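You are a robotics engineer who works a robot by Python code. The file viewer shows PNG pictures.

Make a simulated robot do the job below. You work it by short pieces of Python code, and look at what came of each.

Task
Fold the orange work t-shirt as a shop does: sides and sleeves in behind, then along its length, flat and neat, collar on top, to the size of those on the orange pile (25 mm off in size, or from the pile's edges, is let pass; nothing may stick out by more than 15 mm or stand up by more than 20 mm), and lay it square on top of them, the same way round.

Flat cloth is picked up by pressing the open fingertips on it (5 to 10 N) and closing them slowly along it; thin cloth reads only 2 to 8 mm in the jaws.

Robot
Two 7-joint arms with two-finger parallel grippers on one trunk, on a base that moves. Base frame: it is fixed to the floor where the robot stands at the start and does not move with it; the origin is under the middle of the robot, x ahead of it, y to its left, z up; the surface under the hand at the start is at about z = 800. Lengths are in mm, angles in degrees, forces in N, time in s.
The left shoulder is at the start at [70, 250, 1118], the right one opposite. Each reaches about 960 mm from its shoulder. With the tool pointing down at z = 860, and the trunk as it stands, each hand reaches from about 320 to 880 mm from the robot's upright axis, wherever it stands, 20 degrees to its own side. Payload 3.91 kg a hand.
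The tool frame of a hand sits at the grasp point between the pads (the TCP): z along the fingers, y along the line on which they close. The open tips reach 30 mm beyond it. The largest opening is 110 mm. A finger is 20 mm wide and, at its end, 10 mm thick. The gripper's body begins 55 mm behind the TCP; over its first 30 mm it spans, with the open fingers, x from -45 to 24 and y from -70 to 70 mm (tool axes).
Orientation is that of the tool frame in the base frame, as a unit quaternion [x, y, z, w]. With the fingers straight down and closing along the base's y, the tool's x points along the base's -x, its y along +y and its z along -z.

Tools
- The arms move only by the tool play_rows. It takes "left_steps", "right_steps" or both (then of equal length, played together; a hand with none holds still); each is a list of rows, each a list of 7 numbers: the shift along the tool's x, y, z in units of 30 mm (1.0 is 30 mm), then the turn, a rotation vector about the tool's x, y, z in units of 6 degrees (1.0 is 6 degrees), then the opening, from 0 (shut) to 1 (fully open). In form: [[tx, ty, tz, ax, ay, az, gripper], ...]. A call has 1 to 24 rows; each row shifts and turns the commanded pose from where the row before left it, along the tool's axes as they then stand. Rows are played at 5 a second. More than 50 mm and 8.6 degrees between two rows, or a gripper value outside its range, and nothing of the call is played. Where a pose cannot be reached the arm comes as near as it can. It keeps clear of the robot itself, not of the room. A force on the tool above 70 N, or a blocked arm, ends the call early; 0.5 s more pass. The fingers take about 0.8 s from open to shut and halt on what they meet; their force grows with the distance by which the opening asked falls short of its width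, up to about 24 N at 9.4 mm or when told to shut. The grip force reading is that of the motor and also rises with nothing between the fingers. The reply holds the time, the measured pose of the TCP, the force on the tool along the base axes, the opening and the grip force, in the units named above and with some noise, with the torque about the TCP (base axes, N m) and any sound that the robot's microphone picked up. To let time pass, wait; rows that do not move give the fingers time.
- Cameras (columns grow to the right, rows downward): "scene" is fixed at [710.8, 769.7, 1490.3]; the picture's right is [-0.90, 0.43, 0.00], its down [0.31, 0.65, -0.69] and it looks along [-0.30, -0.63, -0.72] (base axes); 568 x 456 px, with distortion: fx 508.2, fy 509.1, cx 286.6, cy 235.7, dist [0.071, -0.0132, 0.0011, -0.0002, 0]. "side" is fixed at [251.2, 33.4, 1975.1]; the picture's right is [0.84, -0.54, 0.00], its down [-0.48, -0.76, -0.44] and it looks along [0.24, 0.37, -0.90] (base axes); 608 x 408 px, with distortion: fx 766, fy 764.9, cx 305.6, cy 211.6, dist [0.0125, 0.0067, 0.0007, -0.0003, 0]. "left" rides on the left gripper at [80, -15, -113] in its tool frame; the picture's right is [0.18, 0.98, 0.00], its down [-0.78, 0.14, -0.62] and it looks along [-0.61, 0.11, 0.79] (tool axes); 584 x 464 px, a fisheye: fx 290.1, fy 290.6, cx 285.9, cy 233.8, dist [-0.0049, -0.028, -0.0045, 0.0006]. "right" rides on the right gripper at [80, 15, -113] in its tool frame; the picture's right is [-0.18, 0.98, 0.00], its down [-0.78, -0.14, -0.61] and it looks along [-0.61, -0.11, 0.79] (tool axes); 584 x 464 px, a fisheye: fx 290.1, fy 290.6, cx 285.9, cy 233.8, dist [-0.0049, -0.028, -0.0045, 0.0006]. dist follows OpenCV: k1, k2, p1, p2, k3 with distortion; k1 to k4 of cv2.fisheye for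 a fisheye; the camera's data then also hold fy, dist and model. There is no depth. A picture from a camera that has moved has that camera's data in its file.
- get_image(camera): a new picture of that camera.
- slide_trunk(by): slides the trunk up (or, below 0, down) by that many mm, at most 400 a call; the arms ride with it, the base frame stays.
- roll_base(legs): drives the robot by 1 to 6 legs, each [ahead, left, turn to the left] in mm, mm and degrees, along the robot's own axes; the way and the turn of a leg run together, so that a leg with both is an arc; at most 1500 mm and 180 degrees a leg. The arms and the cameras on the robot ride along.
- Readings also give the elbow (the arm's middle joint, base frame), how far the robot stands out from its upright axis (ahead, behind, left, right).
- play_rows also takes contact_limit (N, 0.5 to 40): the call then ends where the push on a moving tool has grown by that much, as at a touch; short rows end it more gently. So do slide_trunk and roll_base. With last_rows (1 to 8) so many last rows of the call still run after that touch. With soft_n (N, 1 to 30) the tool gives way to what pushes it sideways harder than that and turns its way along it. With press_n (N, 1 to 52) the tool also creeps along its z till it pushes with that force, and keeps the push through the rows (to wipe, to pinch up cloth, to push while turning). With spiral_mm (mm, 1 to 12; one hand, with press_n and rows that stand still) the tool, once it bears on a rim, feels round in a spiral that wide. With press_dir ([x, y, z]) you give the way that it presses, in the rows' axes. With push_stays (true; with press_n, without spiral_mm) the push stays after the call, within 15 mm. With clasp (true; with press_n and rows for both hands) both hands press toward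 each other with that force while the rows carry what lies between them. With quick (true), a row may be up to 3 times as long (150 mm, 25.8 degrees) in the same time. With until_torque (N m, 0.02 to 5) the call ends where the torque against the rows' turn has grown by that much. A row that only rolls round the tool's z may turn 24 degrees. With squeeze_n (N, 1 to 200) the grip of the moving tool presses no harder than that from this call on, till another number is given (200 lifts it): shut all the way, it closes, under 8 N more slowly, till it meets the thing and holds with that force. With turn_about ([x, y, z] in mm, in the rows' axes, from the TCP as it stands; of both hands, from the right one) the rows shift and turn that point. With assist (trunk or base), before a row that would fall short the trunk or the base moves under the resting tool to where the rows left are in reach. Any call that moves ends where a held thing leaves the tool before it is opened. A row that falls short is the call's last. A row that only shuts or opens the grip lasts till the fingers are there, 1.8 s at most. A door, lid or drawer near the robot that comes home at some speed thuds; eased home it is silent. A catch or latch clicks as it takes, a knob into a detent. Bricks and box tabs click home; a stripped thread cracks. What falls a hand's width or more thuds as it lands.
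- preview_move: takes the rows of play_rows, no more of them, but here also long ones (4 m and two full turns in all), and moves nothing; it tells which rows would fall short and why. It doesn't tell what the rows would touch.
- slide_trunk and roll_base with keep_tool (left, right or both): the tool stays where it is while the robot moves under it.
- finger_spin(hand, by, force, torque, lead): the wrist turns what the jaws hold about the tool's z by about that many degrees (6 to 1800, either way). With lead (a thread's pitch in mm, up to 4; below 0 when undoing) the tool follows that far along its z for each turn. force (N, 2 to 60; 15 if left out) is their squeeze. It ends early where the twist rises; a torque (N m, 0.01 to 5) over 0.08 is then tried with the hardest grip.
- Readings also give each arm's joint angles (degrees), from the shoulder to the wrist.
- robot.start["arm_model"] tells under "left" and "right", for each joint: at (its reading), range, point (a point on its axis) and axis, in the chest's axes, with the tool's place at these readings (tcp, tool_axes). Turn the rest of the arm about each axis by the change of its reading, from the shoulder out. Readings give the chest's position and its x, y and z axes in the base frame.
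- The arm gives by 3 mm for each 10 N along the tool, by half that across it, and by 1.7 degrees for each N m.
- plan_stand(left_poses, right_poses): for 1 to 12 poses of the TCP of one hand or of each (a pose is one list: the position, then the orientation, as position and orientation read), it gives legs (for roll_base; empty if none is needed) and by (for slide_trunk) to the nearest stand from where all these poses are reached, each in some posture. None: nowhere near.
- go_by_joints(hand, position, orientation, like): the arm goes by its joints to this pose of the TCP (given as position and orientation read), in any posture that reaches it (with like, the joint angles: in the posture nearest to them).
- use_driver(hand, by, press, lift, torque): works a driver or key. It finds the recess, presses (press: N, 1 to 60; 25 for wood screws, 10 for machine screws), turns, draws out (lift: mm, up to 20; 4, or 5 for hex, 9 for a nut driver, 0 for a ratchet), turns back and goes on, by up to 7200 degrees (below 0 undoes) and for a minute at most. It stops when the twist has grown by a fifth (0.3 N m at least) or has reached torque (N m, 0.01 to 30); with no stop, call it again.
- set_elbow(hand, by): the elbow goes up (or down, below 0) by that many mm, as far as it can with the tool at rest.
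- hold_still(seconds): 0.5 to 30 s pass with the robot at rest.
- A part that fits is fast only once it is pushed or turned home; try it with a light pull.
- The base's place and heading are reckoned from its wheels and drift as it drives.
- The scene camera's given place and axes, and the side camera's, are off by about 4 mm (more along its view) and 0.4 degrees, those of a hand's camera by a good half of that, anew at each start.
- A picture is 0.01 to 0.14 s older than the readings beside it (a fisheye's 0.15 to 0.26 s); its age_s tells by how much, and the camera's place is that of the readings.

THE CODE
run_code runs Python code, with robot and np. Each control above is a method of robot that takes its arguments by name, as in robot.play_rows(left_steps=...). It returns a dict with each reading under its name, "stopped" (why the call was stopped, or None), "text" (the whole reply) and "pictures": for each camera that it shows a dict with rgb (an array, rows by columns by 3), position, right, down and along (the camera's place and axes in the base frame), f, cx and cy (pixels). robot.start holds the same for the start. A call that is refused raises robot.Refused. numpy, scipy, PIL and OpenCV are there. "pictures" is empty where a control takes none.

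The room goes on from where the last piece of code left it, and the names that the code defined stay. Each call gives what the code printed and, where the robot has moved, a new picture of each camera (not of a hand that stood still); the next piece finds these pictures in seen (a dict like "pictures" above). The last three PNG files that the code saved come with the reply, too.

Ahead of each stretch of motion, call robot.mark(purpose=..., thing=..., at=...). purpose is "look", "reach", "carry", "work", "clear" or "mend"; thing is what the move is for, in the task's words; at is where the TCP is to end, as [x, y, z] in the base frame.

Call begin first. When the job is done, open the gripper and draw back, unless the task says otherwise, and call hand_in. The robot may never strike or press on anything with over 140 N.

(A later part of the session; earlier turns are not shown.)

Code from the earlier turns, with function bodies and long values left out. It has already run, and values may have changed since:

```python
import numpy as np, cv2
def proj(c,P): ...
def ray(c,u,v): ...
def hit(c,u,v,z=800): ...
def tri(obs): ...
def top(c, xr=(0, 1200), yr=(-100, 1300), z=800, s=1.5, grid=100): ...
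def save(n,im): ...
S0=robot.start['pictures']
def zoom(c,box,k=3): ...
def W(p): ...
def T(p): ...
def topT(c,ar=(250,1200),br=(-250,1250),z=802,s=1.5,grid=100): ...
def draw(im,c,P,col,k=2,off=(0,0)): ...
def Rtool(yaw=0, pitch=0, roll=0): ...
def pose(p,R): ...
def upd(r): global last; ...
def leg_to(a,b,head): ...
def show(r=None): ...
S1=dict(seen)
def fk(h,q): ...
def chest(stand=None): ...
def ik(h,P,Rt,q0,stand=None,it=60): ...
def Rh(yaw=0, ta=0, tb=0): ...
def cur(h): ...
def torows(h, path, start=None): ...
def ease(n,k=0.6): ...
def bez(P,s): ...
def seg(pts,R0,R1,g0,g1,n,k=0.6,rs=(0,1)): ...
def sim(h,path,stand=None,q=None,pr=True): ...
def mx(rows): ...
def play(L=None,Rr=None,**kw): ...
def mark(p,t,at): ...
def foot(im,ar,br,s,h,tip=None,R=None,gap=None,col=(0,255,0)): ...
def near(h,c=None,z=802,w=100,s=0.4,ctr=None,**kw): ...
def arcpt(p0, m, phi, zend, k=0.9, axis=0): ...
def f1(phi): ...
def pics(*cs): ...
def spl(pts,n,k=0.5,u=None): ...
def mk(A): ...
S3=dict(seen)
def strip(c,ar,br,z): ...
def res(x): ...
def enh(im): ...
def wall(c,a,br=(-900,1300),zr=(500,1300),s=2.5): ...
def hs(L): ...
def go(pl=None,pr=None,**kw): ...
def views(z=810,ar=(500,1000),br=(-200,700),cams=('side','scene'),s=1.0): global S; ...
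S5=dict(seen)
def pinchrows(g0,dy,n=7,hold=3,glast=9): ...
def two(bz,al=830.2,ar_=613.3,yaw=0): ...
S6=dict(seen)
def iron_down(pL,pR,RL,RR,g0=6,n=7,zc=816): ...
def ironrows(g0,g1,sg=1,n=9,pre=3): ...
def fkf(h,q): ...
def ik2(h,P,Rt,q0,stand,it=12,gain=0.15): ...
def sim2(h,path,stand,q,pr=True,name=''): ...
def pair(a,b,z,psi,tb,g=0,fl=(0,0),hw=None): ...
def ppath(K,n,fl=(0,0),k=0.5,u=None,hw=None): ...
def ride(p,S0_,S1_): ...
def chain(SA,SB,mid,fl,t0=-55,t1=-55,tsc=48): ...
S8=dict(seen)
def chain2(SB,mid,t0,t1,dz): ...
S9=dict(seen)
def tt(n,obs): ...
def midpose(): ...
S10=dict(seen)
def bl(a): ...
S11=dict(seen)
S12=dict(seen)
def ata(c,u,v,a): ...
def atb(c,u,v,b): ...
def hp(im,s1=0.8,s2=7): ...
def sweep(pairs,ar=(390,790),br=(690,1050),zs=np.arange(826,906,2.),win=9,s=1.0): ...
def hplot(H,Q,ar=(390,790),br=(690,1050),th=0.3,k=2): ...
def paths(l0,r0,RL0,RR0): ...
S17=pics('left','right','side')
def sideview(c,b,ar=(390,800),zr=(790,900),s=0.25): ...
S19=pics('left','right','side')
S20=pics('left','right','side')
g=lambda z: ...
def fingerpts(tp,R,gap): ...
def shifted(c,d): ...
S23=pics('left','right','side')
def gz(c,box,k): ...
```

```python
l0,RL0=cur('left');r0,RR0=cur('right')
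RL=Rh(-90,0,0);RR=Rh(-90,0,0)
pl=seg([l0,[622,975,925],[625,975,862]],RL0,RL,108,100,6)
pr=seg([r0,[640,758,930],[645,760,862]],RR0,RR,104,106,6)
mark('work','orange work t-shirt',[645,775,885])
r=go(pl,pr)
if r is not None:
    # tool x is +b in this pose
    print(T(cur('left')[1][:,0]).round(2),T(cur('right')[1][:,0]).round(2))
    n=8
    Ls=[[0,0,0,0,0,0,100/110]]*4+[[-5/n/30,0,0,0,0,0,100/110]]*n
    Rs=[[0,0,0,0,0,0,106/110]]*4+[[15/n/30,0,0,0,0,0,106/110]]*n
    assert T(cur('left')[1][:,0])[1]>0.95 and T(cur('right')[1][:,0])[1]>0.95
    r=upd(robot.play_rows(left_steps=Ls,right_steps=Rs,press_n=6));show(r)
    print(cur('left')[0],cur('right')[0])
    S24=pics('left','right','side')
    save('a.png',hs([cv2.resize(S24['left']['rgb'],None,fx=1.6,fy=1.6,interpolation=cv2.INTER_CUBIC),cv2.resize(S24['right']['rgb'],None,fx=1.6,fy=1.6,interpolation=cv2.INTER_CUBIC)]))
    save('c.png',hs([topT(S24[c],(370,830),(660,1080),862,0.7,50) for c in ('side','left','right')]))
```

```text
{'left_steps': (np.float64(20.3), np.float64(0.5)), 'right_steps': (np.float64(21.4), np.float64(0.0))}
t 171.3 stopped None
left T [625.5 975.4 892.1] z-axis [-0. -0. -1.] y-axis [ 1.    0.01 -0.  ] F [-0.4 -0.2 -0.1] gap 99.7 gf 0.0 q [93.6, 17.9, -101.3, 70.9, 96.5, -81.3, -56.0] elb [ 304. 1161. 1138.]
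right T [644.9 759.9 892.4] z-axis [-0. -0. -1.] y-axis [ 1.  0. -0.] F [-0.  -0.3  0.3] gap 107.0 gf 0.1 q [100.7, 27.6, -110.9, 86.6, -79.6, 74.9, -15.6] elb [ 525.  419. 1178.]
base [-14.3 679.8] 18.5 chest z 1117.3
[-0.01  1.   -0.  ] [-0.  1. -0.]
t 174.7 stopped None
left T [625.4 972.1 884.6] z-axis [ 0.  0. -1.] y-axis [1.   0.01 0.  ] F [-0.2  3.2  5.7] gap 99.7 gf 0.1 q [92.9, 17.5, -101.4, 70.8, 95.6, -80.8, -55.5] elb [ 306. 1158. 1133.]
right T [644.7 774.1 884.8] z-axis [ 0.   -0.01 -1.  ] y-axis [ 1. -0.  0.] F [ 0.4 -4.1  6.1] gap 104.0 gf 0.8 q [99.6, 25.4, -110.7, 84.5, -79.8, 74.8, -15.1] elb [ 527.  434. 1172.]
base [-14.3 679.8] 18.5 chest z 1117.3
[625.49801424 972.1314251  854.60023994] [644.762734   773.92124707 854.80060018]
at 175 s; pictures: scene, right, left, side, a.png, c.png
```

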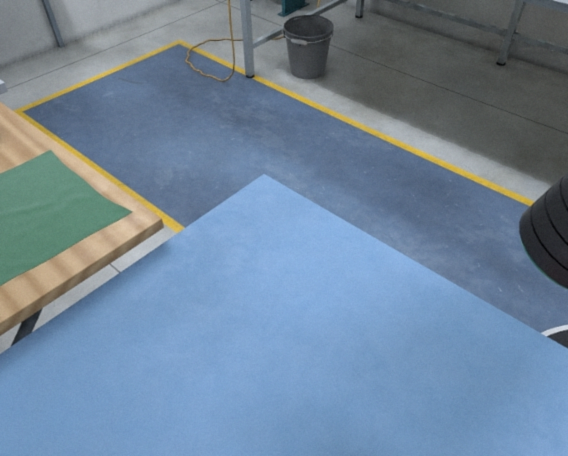

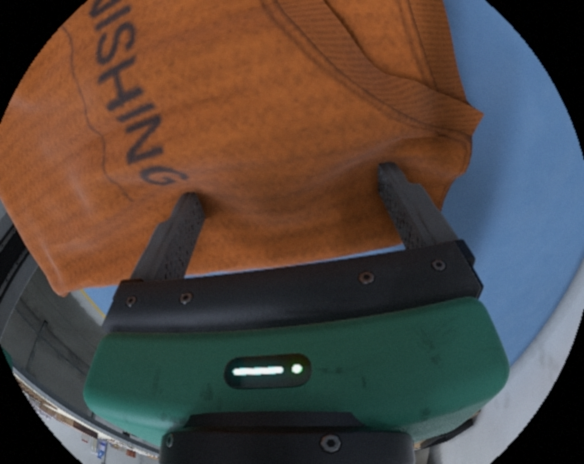

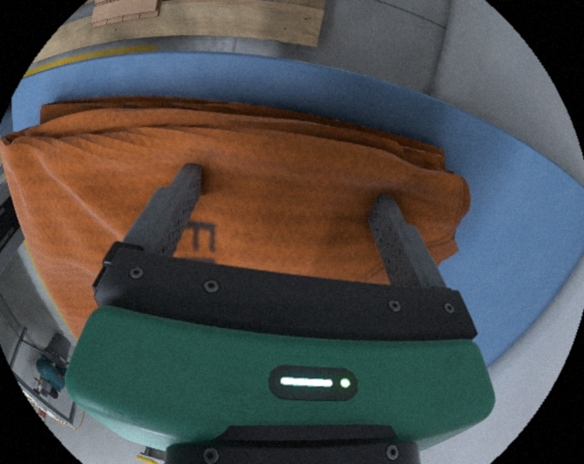

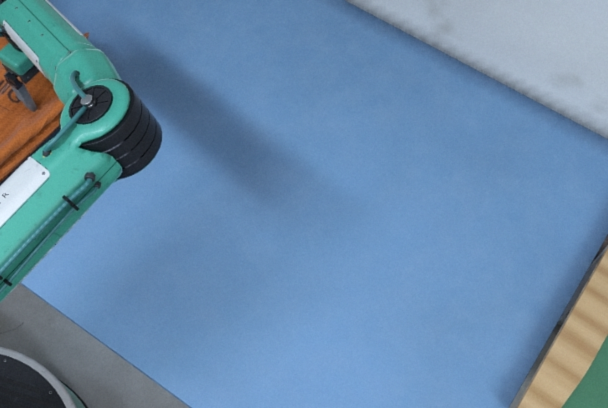

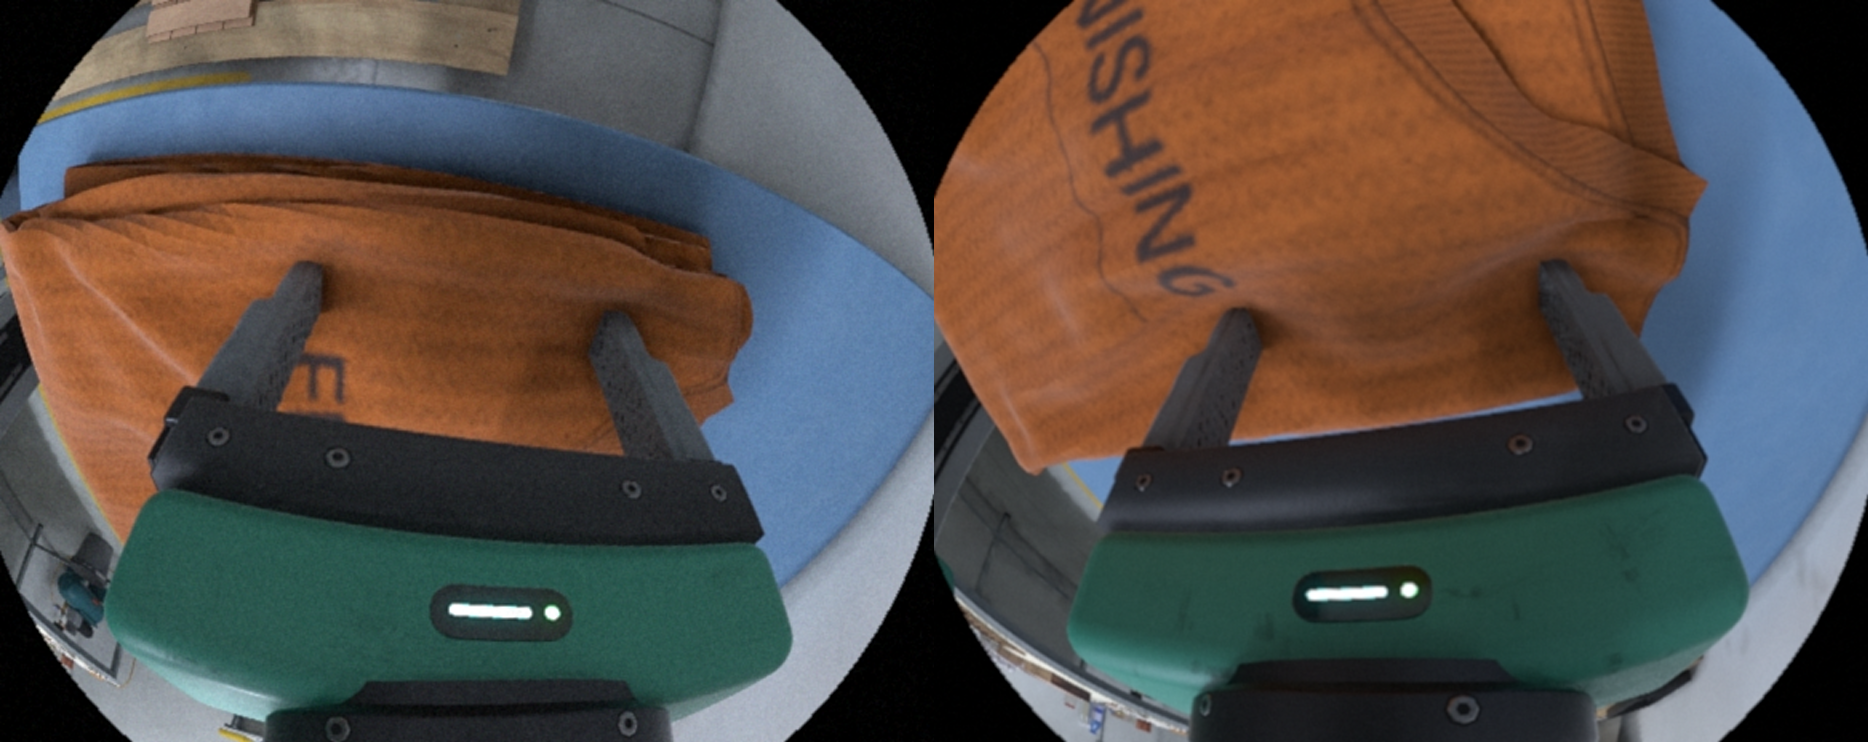

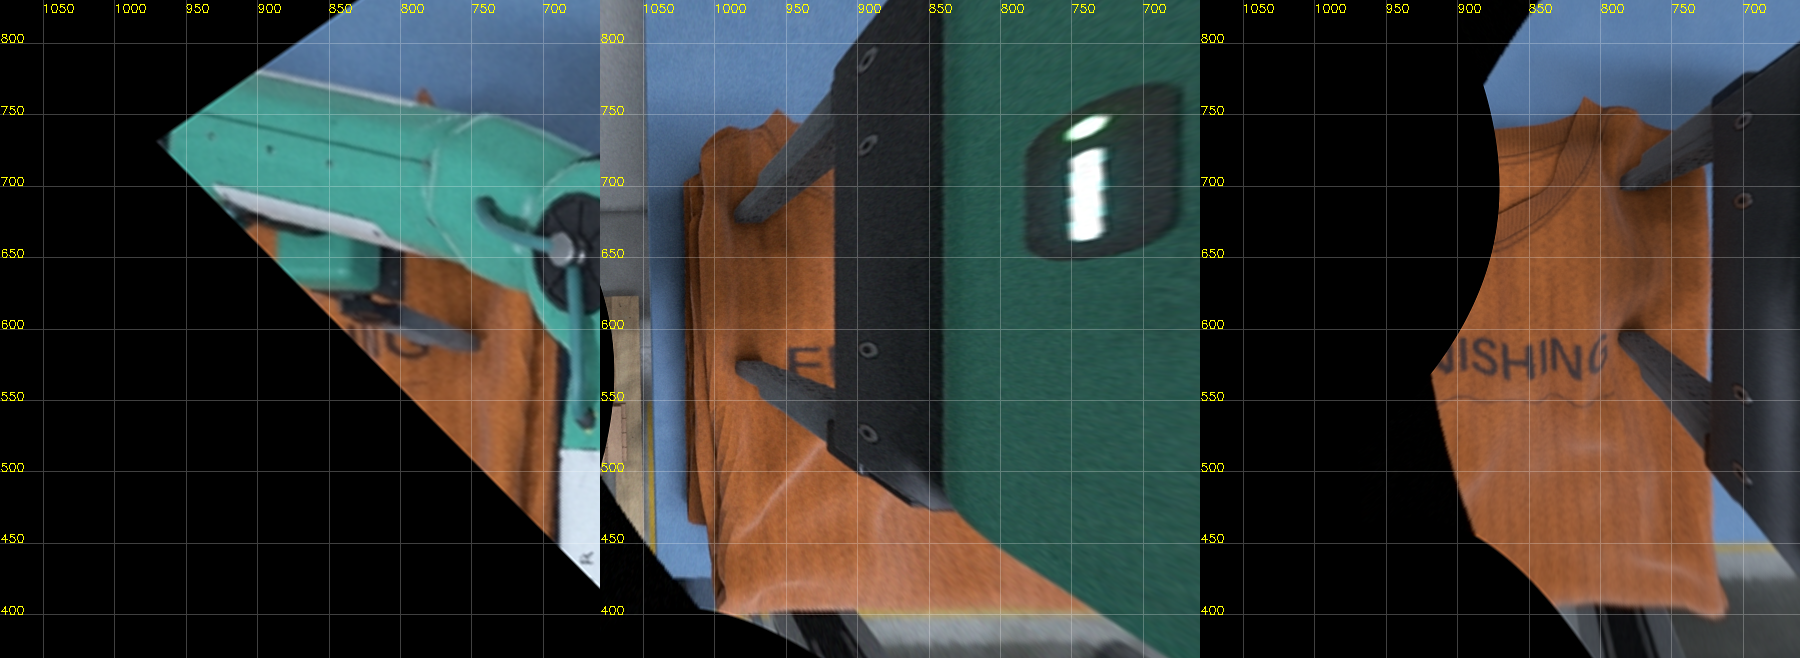

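```python
save('b.png',hs([gz(S['side'],(0,90,90,200),6.5) for S in (S1,S23,S24)]))
```

```text
at 175 s; pictures: b.png
```

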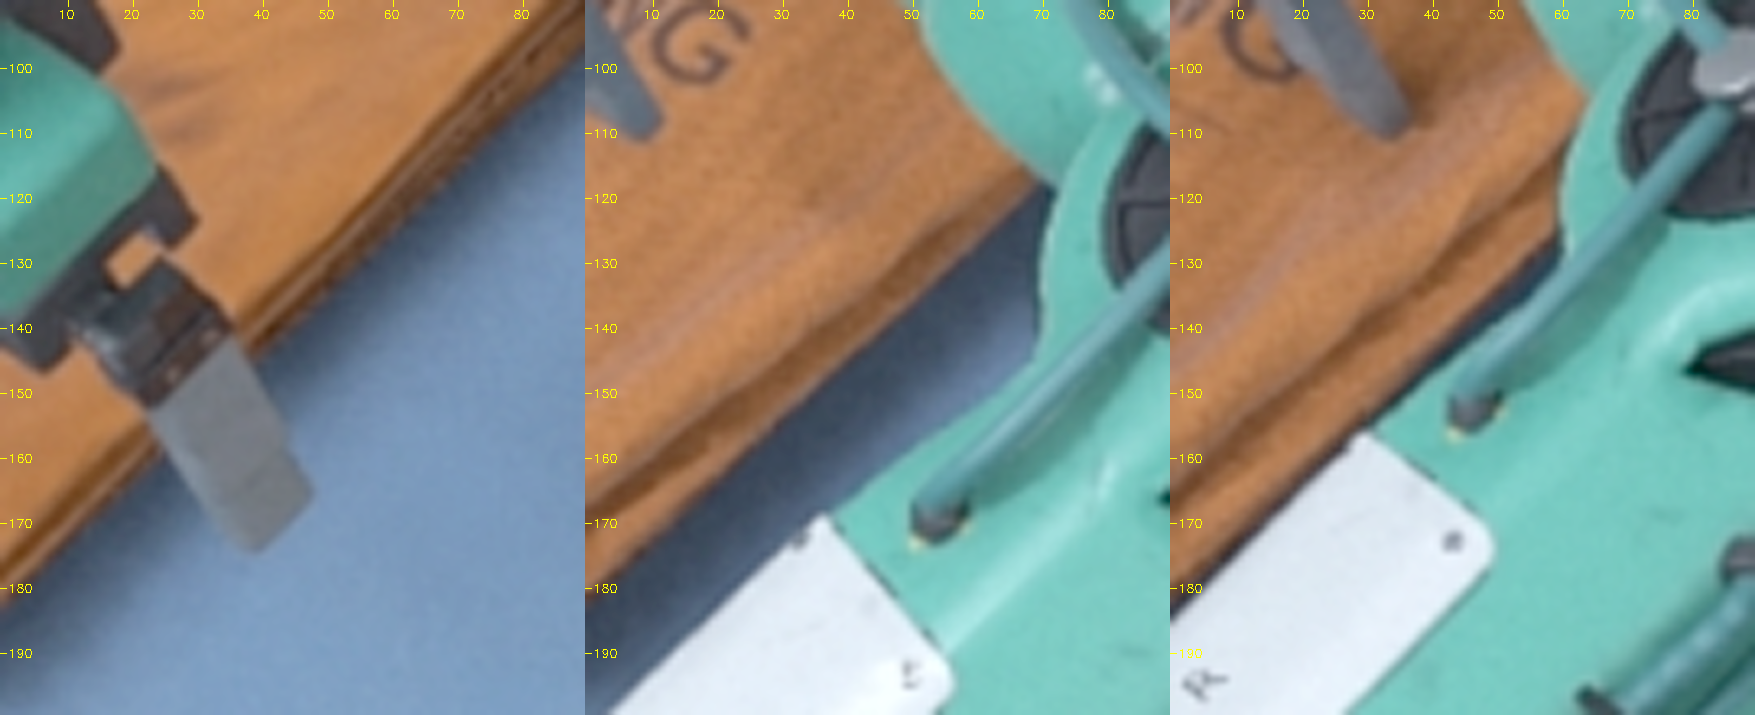

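```python
l0,RL0=cur('left');r0,RR0=cur('right')
mark('clear','orange work t-shirt',[615,745,975])
pl=seg([l0,l0+[0,0,55],[610,950,945]],RL0,Rh(-90,0,0),100,105,6)
pr=seg([r0,r0+[0,0,55],[615,745,945]],RR0,Rh(-90,0,0),105,105,6)
r=go(pl,pr)
S25=pics('left','right','side')
save('a.png',np.vstack([hs([cv2.resize(S[h]['rgb'][:300],None,fx=1.6,fy=1.6,interpolation=cv2.INTER_CUBIC) for h in('left','right')]) for S in(S23,S25)]))
save('c.png',hs([topT(S25[c],(370,830),(660,1080),862,0.7,50) for c in ('side','left','right')]))
save('b.png',hs([gz(S['side'],(0,90,90,200),6.5) for S in (S23,S24,S25)]))
```

```text
{'left_steps': (np.float64(21.0), np.float64(0.1)), 'right_steps': (np.float64(21.7), np.float64(0.1))}
t 176.8 stopped None
left T [609.8 948.4 971.8] z-axis [ 0.  0. -1.] y-axis [ 1. -0.  0.] F [-0.1 -0.3 -0.3] gap 105.8 gf 0.0 q [99.5, 17.9, -98.0, 75.3, 99.8, -87.3, -52.2] elb [ 300. 1159. 1179.]
right T [615.5 745.9 972.4] z-axis [-0. -0. -1.] y-axis [ 1. -0. -0.] F [ 0.1 -0.  -0.3] gap 103.4 gf 0.0 q [107.2, 31.3, -107.1, 93.5, -75.8, 81.5, -12.4] elb [ 513.  391. 1216.]
base [-14.3 679.8] 18.5 chest z 1117.4
at 177 s; pictures: scene, right, left, side, a.png, c.png, b.png
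```

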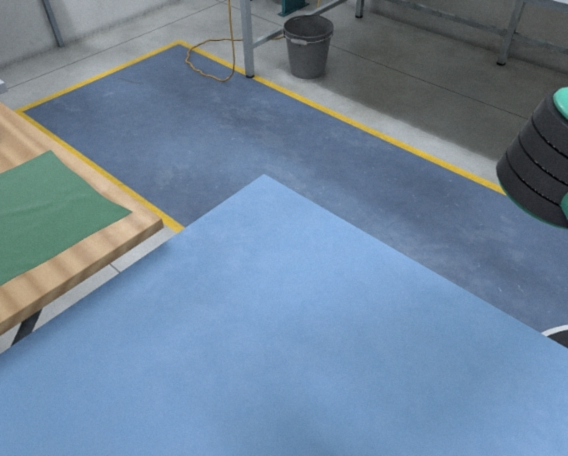

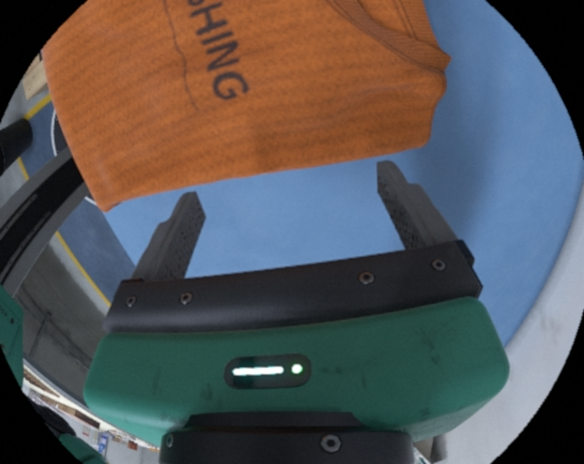

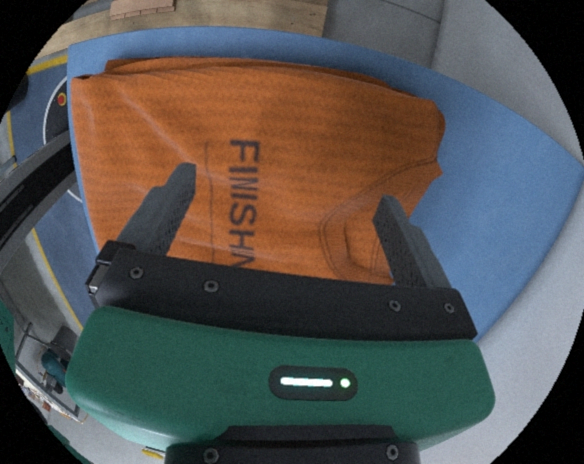

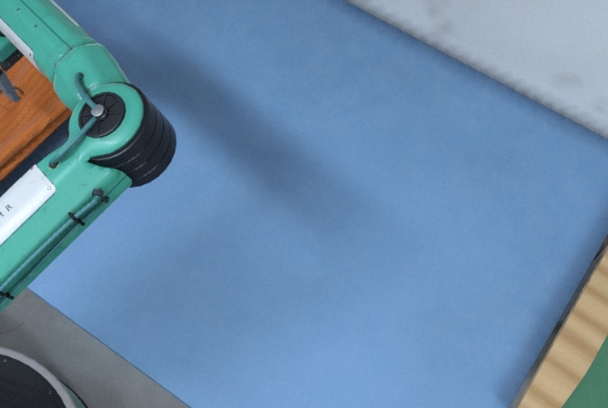

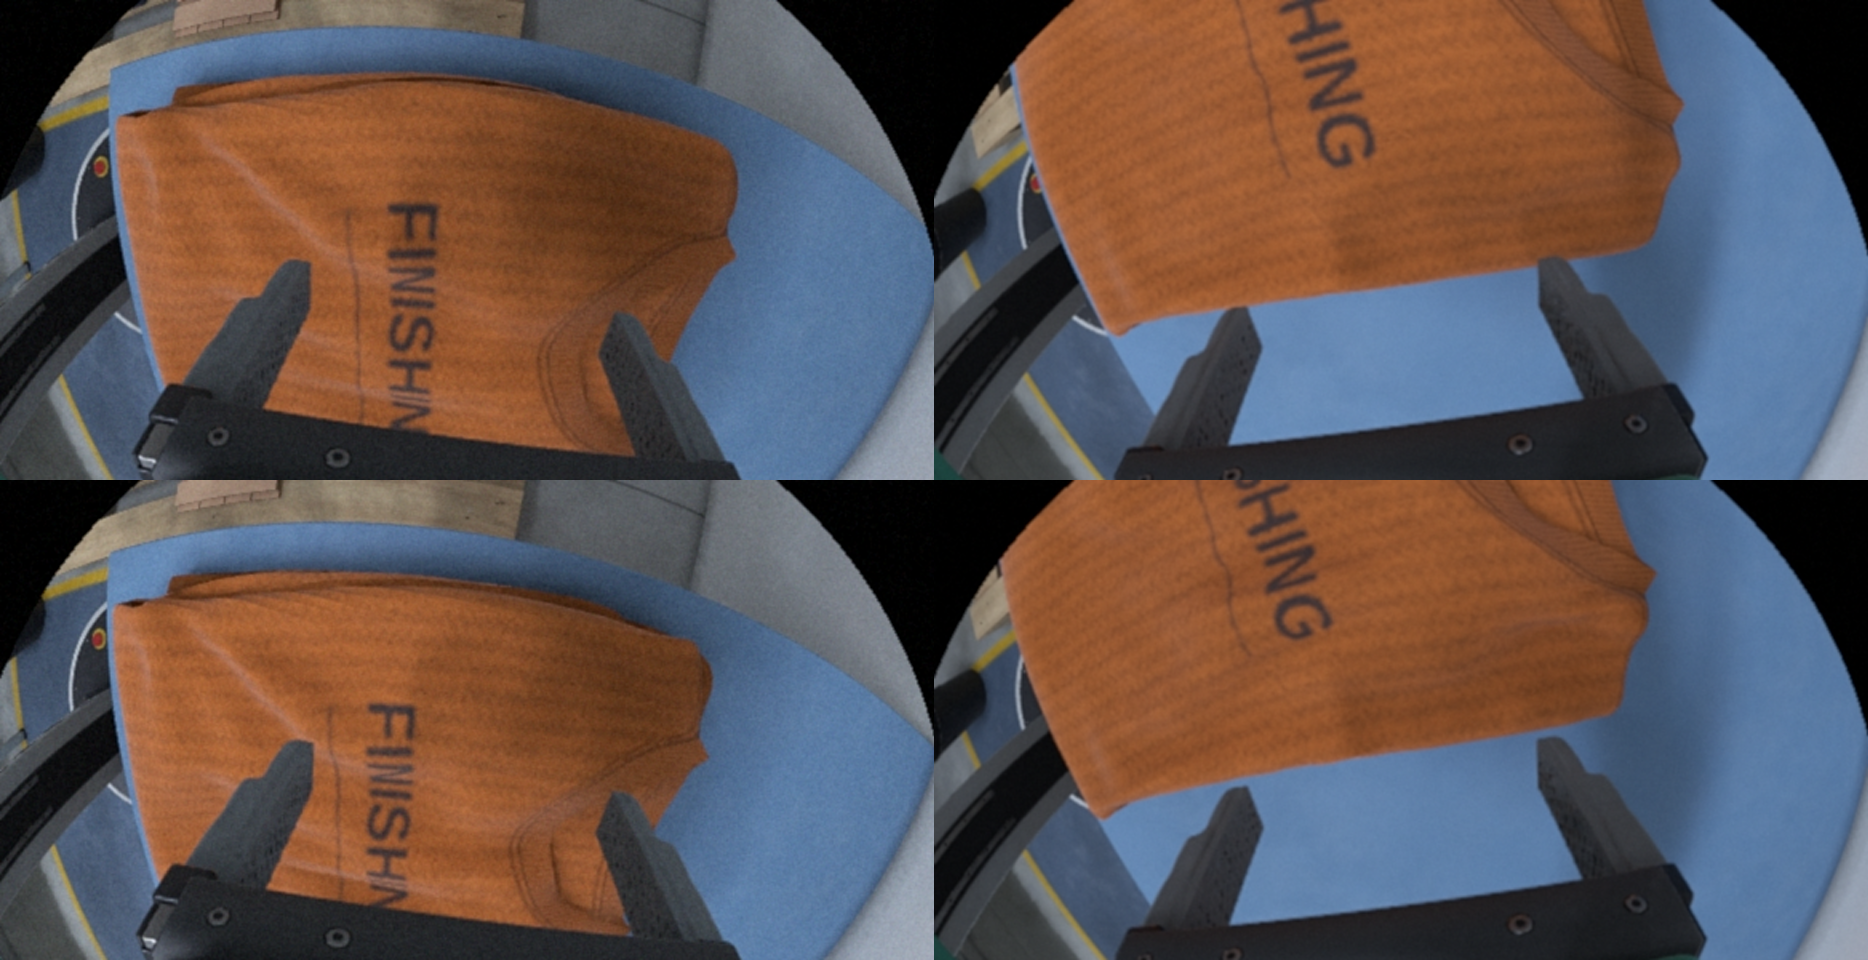

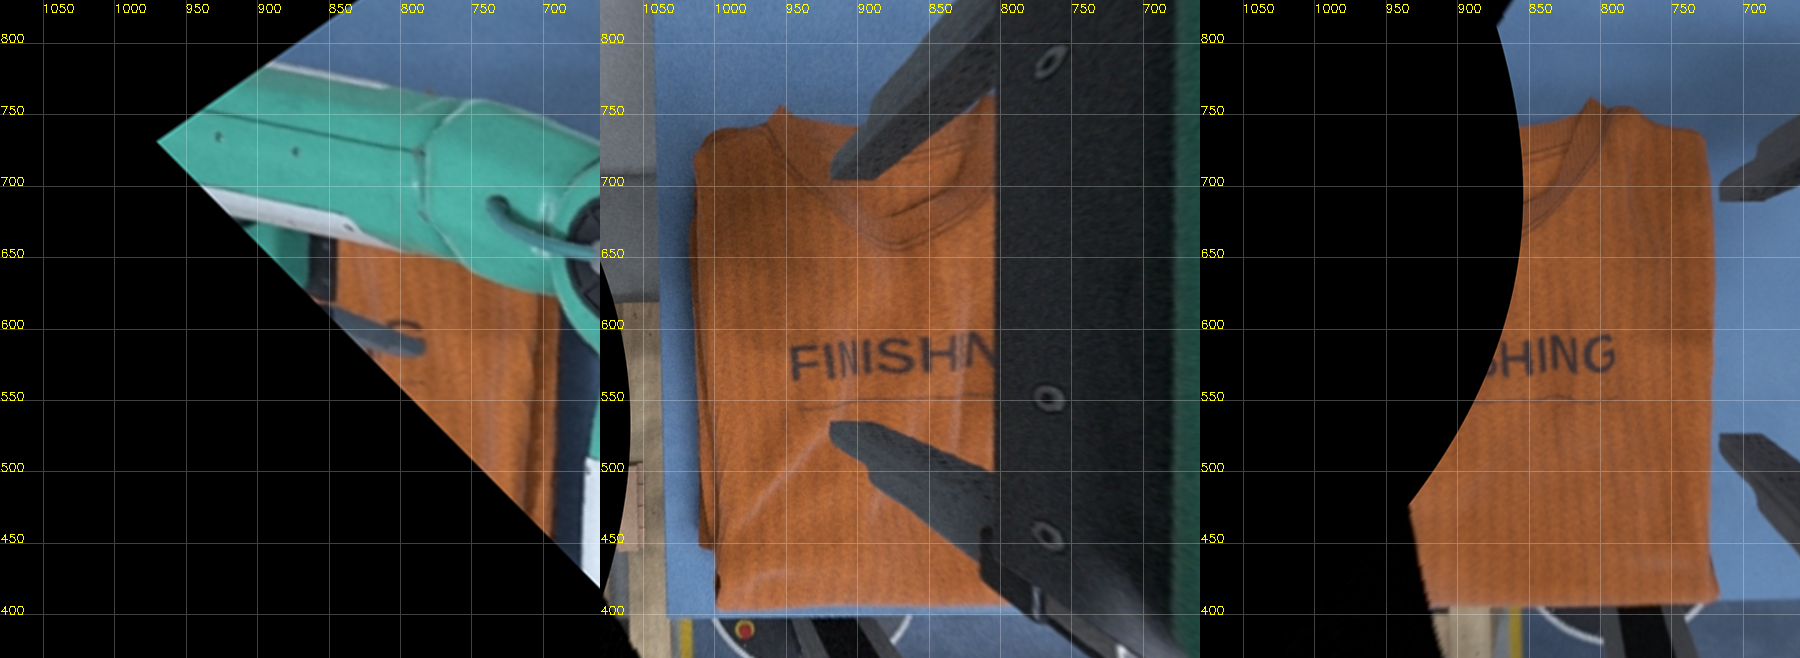

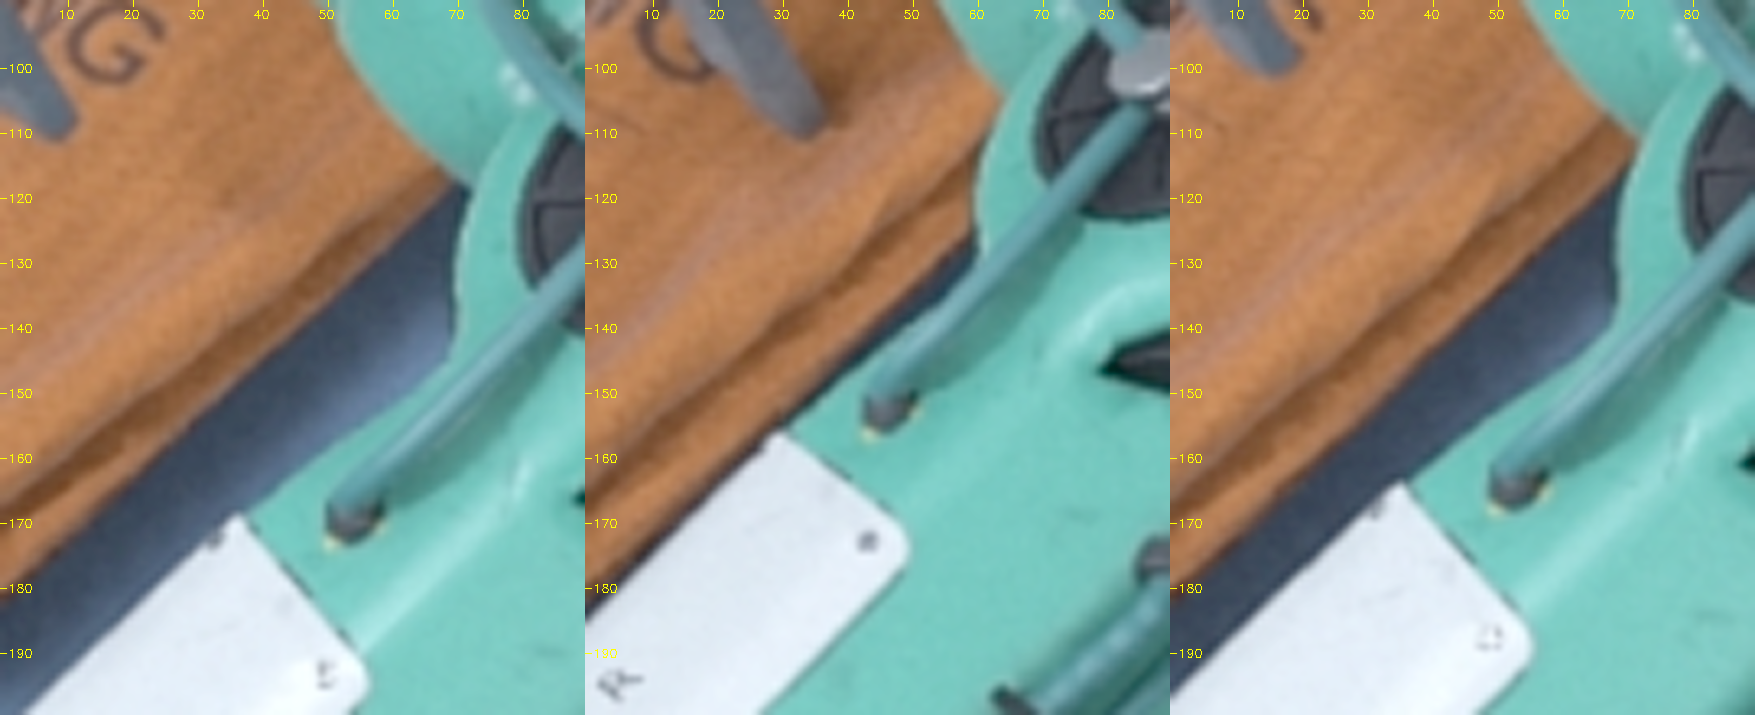

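```python
l0,RL0=cur('left');r0,RR0=cur('right')
mark('reach','orange work t-shirt',[632,1048,868])
pl=seg([l0,[620,1000,948],[630,1030,930]],RL0,Rh(-90,0,-3),105,90,4)
pr=seg([r0,[645,715,948],[662,698,930]],RR0,Rh(-90,0,2),104,102,4)
r=go(pl,pr)
S26=pics('left','right','side')
H1,Q1=sweep([(S25['left'],S26['left'])],win=7);H2,Q2=sweep([(S25['right'],S26['right'])],win=7)
save('h.png',hs([hplot(H1,Q1),hplot(H2,Q2)]))
save('c.png',hs([topT(S26[c],(370,830),(660,1080),855,0.7,50) for c in ('side','left','right')]))
```

```text
{'left_steps': (np.float64(28.8), np.float64(0.9)), 'right_steps': (np.float64(23.0), np.float64(0.7))}
t 178.2 stopped None
left T [ 630.1 1031.8  960.1] z-axis [-0.   -0.05 -1.  ] y-axis [ 1. -0. -0.] F [-0.1 -0.1  0. ] gap 89.8 gf 0.1 q [97.5, 22.4, -98.0, 67.7, 100.9, -86.4, -64.3] elb [ 284. 1185. 1164.]
right T [661.9 696.3 960.2] z-axis [ 0.    0.04 -1.  ] y-axis [1. 0. 0.] F [-0.  -0.1 -0.1] gap 103.4 gf 0.1 q [106.0, 37.0, -108.2, 90.3, -76.7, 79.6, -21.1] elb [ 507.  353. 1203.]
base [-14.3 679.8] 18.5 chest z 1117.3
at 178 s; pictures: scene, right, left, side, h.png, c.png
```

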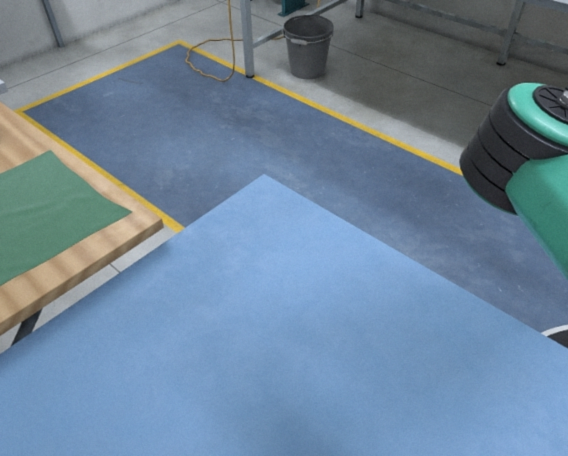

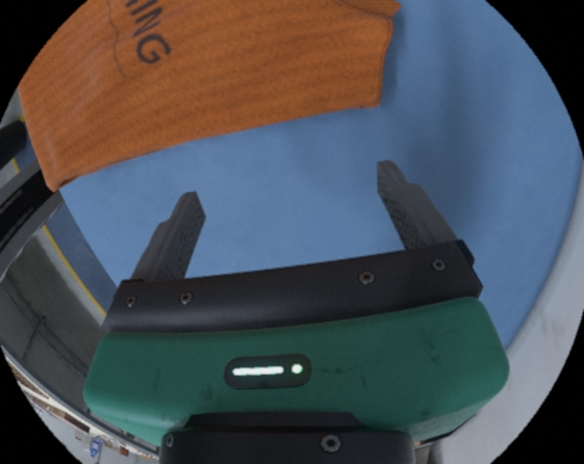

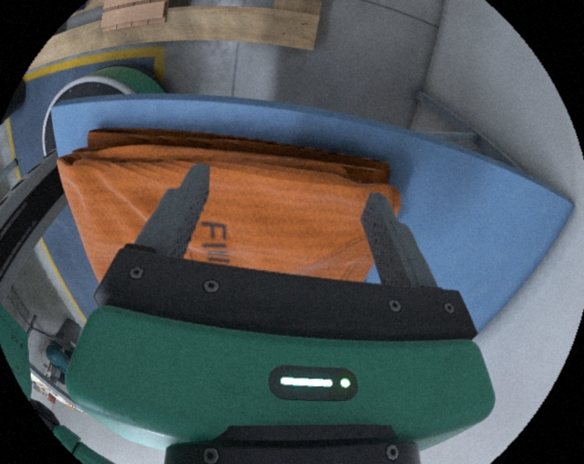

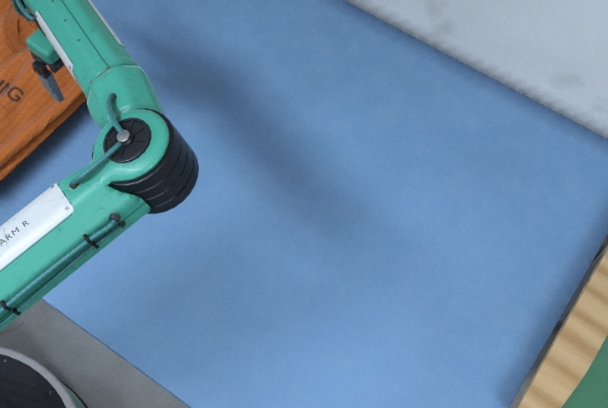

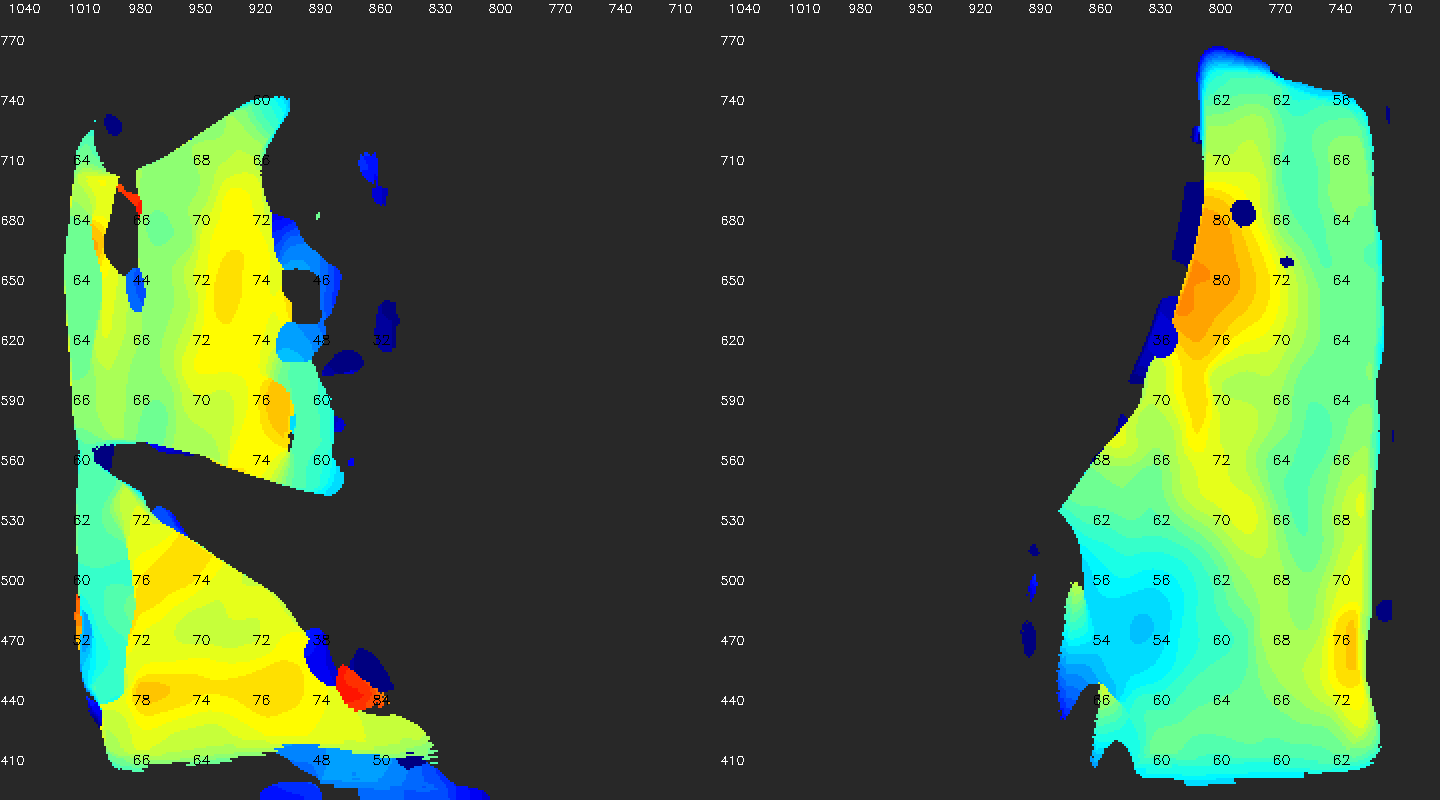

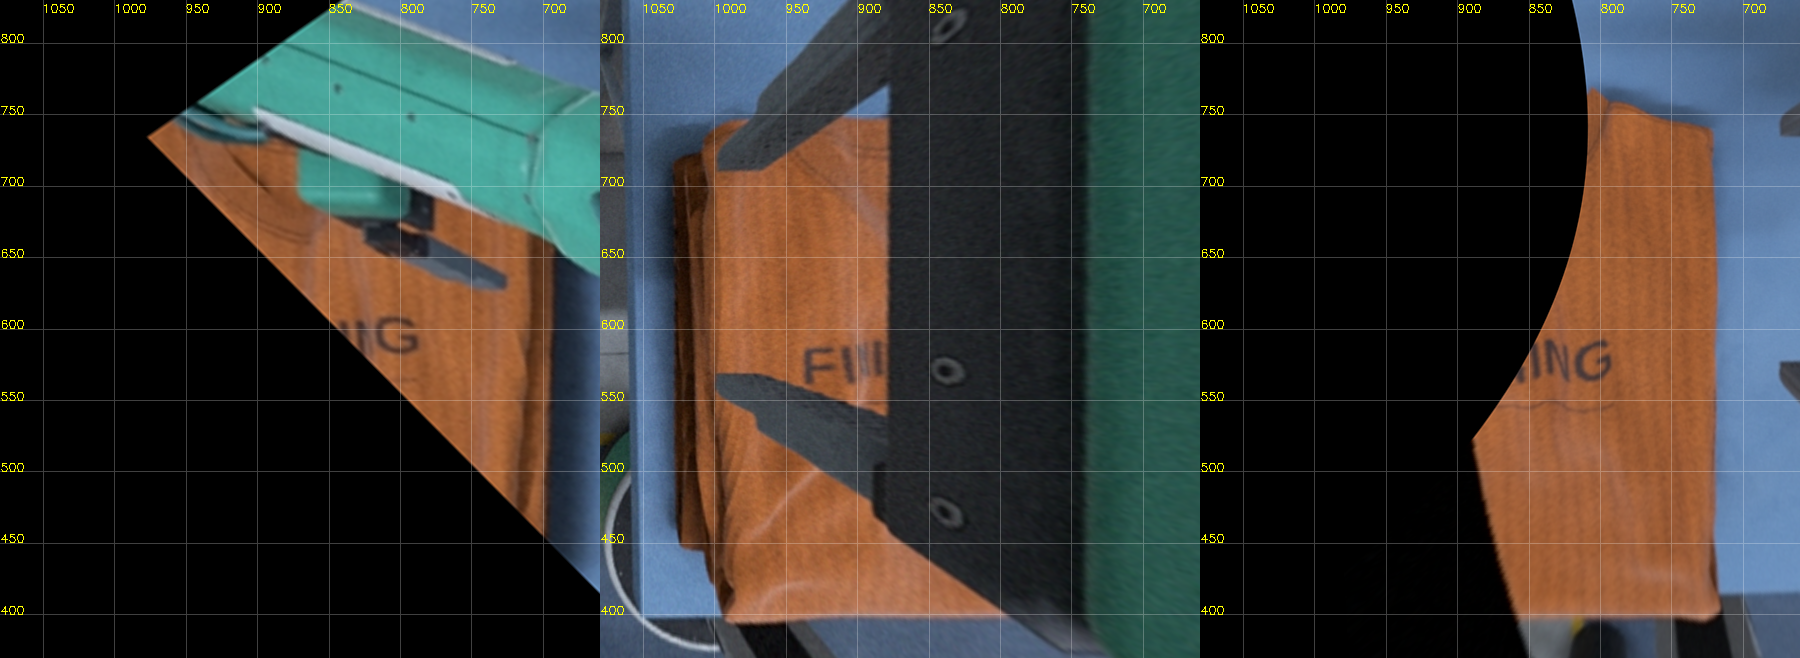

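```python
l0,RL0=cur('left');r0,RR0=cur('right')
RL=Rh(-90,0,-5);RR=Rh(-90,0,4)
pl=seg([l0,[632,1050,880],[632,1036,841]],RL0,RL,90,85,5)
pr=seg([r0,[666,690,870],[666,698,826]],RR0,RR,103,102,5)
r=go(pl,pr)
mark('work','orange work t-shirt',[632,1001,880])
n=9
AL=spl([[632,1036,841,-90,0,-5,85],[632,1024,844,-90,0,-5,85],[632,1016,849,-90,0,-5,85],[632,1008,850.5,-90,0,-5,85],[632,998,851,-90,0,-5,85]],n,0.3)
AR=spl([[666,698,826,-90,0,4,102],[666,710,833,-90,0,4,102],[666,718,845,-90,0,4,102],[666,724,849.5,-90,0,4,102],[666,737,850.5,-90,0,4,102]],n,0.3)
r=go(mk(AL),mk(AR),contact_limit=5)
S27=pics('left','right','side')
print(cur('left')[0],cur('right')[0])
save('a.png',hs([cv2.resize(S27['left']['rgb'],None,fx=1.6,fy=1.6,interpolation=cv2.INTER_CUBIC),cv2.resize(S27['right']['rgb'],None,fx=1.6,fy=1.6,interpolation=cv2.INTER_CUBIC)]))
save('b.png',hs([sideview(S27['left'],1000)[:,:1600:1]]))
save('c.png',hs([gz(S['side'],(0,60,120,200),5) for S in (S1,S26,S27)]))
```

```text
{'left_steps': (np.float64(23.8), np.float64(0.5)), 'right_steps': (np.float64(27.7), np.float64(0.5))}
t 180.3 stopped None
left T [ 632.  1038.4  870.9] z-axis [ 0.   -0.09 -1.  ] y-axis [1. 0. 0.] F [-0.1  0.  -0.3] gap 85.8 gf 0.1 q [89.6, 22.7, -98.1, 66.1, 97.2, -80.0, -66.0] elb [ 285. 1187. 1112.]
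right T [666.3 696.3 856.6] z-axis [-0.    0.07 -1.  ] y-axis [ 1.  0. -0.] F [ 0.1 -0.  -0.1] gap 103.4 gf 0.0 q [97.3, 36.7, -111.1, 89.1, -82.3, 69.6, -21.4] elb [ 516.  358. 1153.]
base [-14.3 679.8] 18.5 chest z 1117.8
{'left_steps': (np.float64(5.1), np.float64(0.1)), 'right_steps': (np.float64(6.5), np.float64(0.1))}
t 182.7 stopped None
left T [ 632.3 1000.   881.4] z-axis [-0.   -0.08 -1.  ] y-axis [ 1.  0. -0.] F [-0.   0.8  0.2] gap 84.8 gf 0.1 q [90.5, 20.2, -98.3, 67.8, 97.6, -80.3, -61.8] elb [ 296. 1173. 1120.]
right T [665.8 734.7 880.4] z-axis [-0.    0.07 -1.  ] y-axis [ 1.  0. -0.] F [ 0.3 -1.2  0.5] gap 102.4 gf 0.0 q [98.1, 32.3, -109.3, 86.4, -80.8, 71.6, -19.8] elb [ 522.  388. 1162.]
base [-14.3 679.8] 18.5 chest z 1119.5
[632.27102669 997.54532808 851.50400227] [665.84629344 736.87971065 850.47800889]
at 183 s; pictures: scene, right, left, side, a.png, b.png, c.png
```

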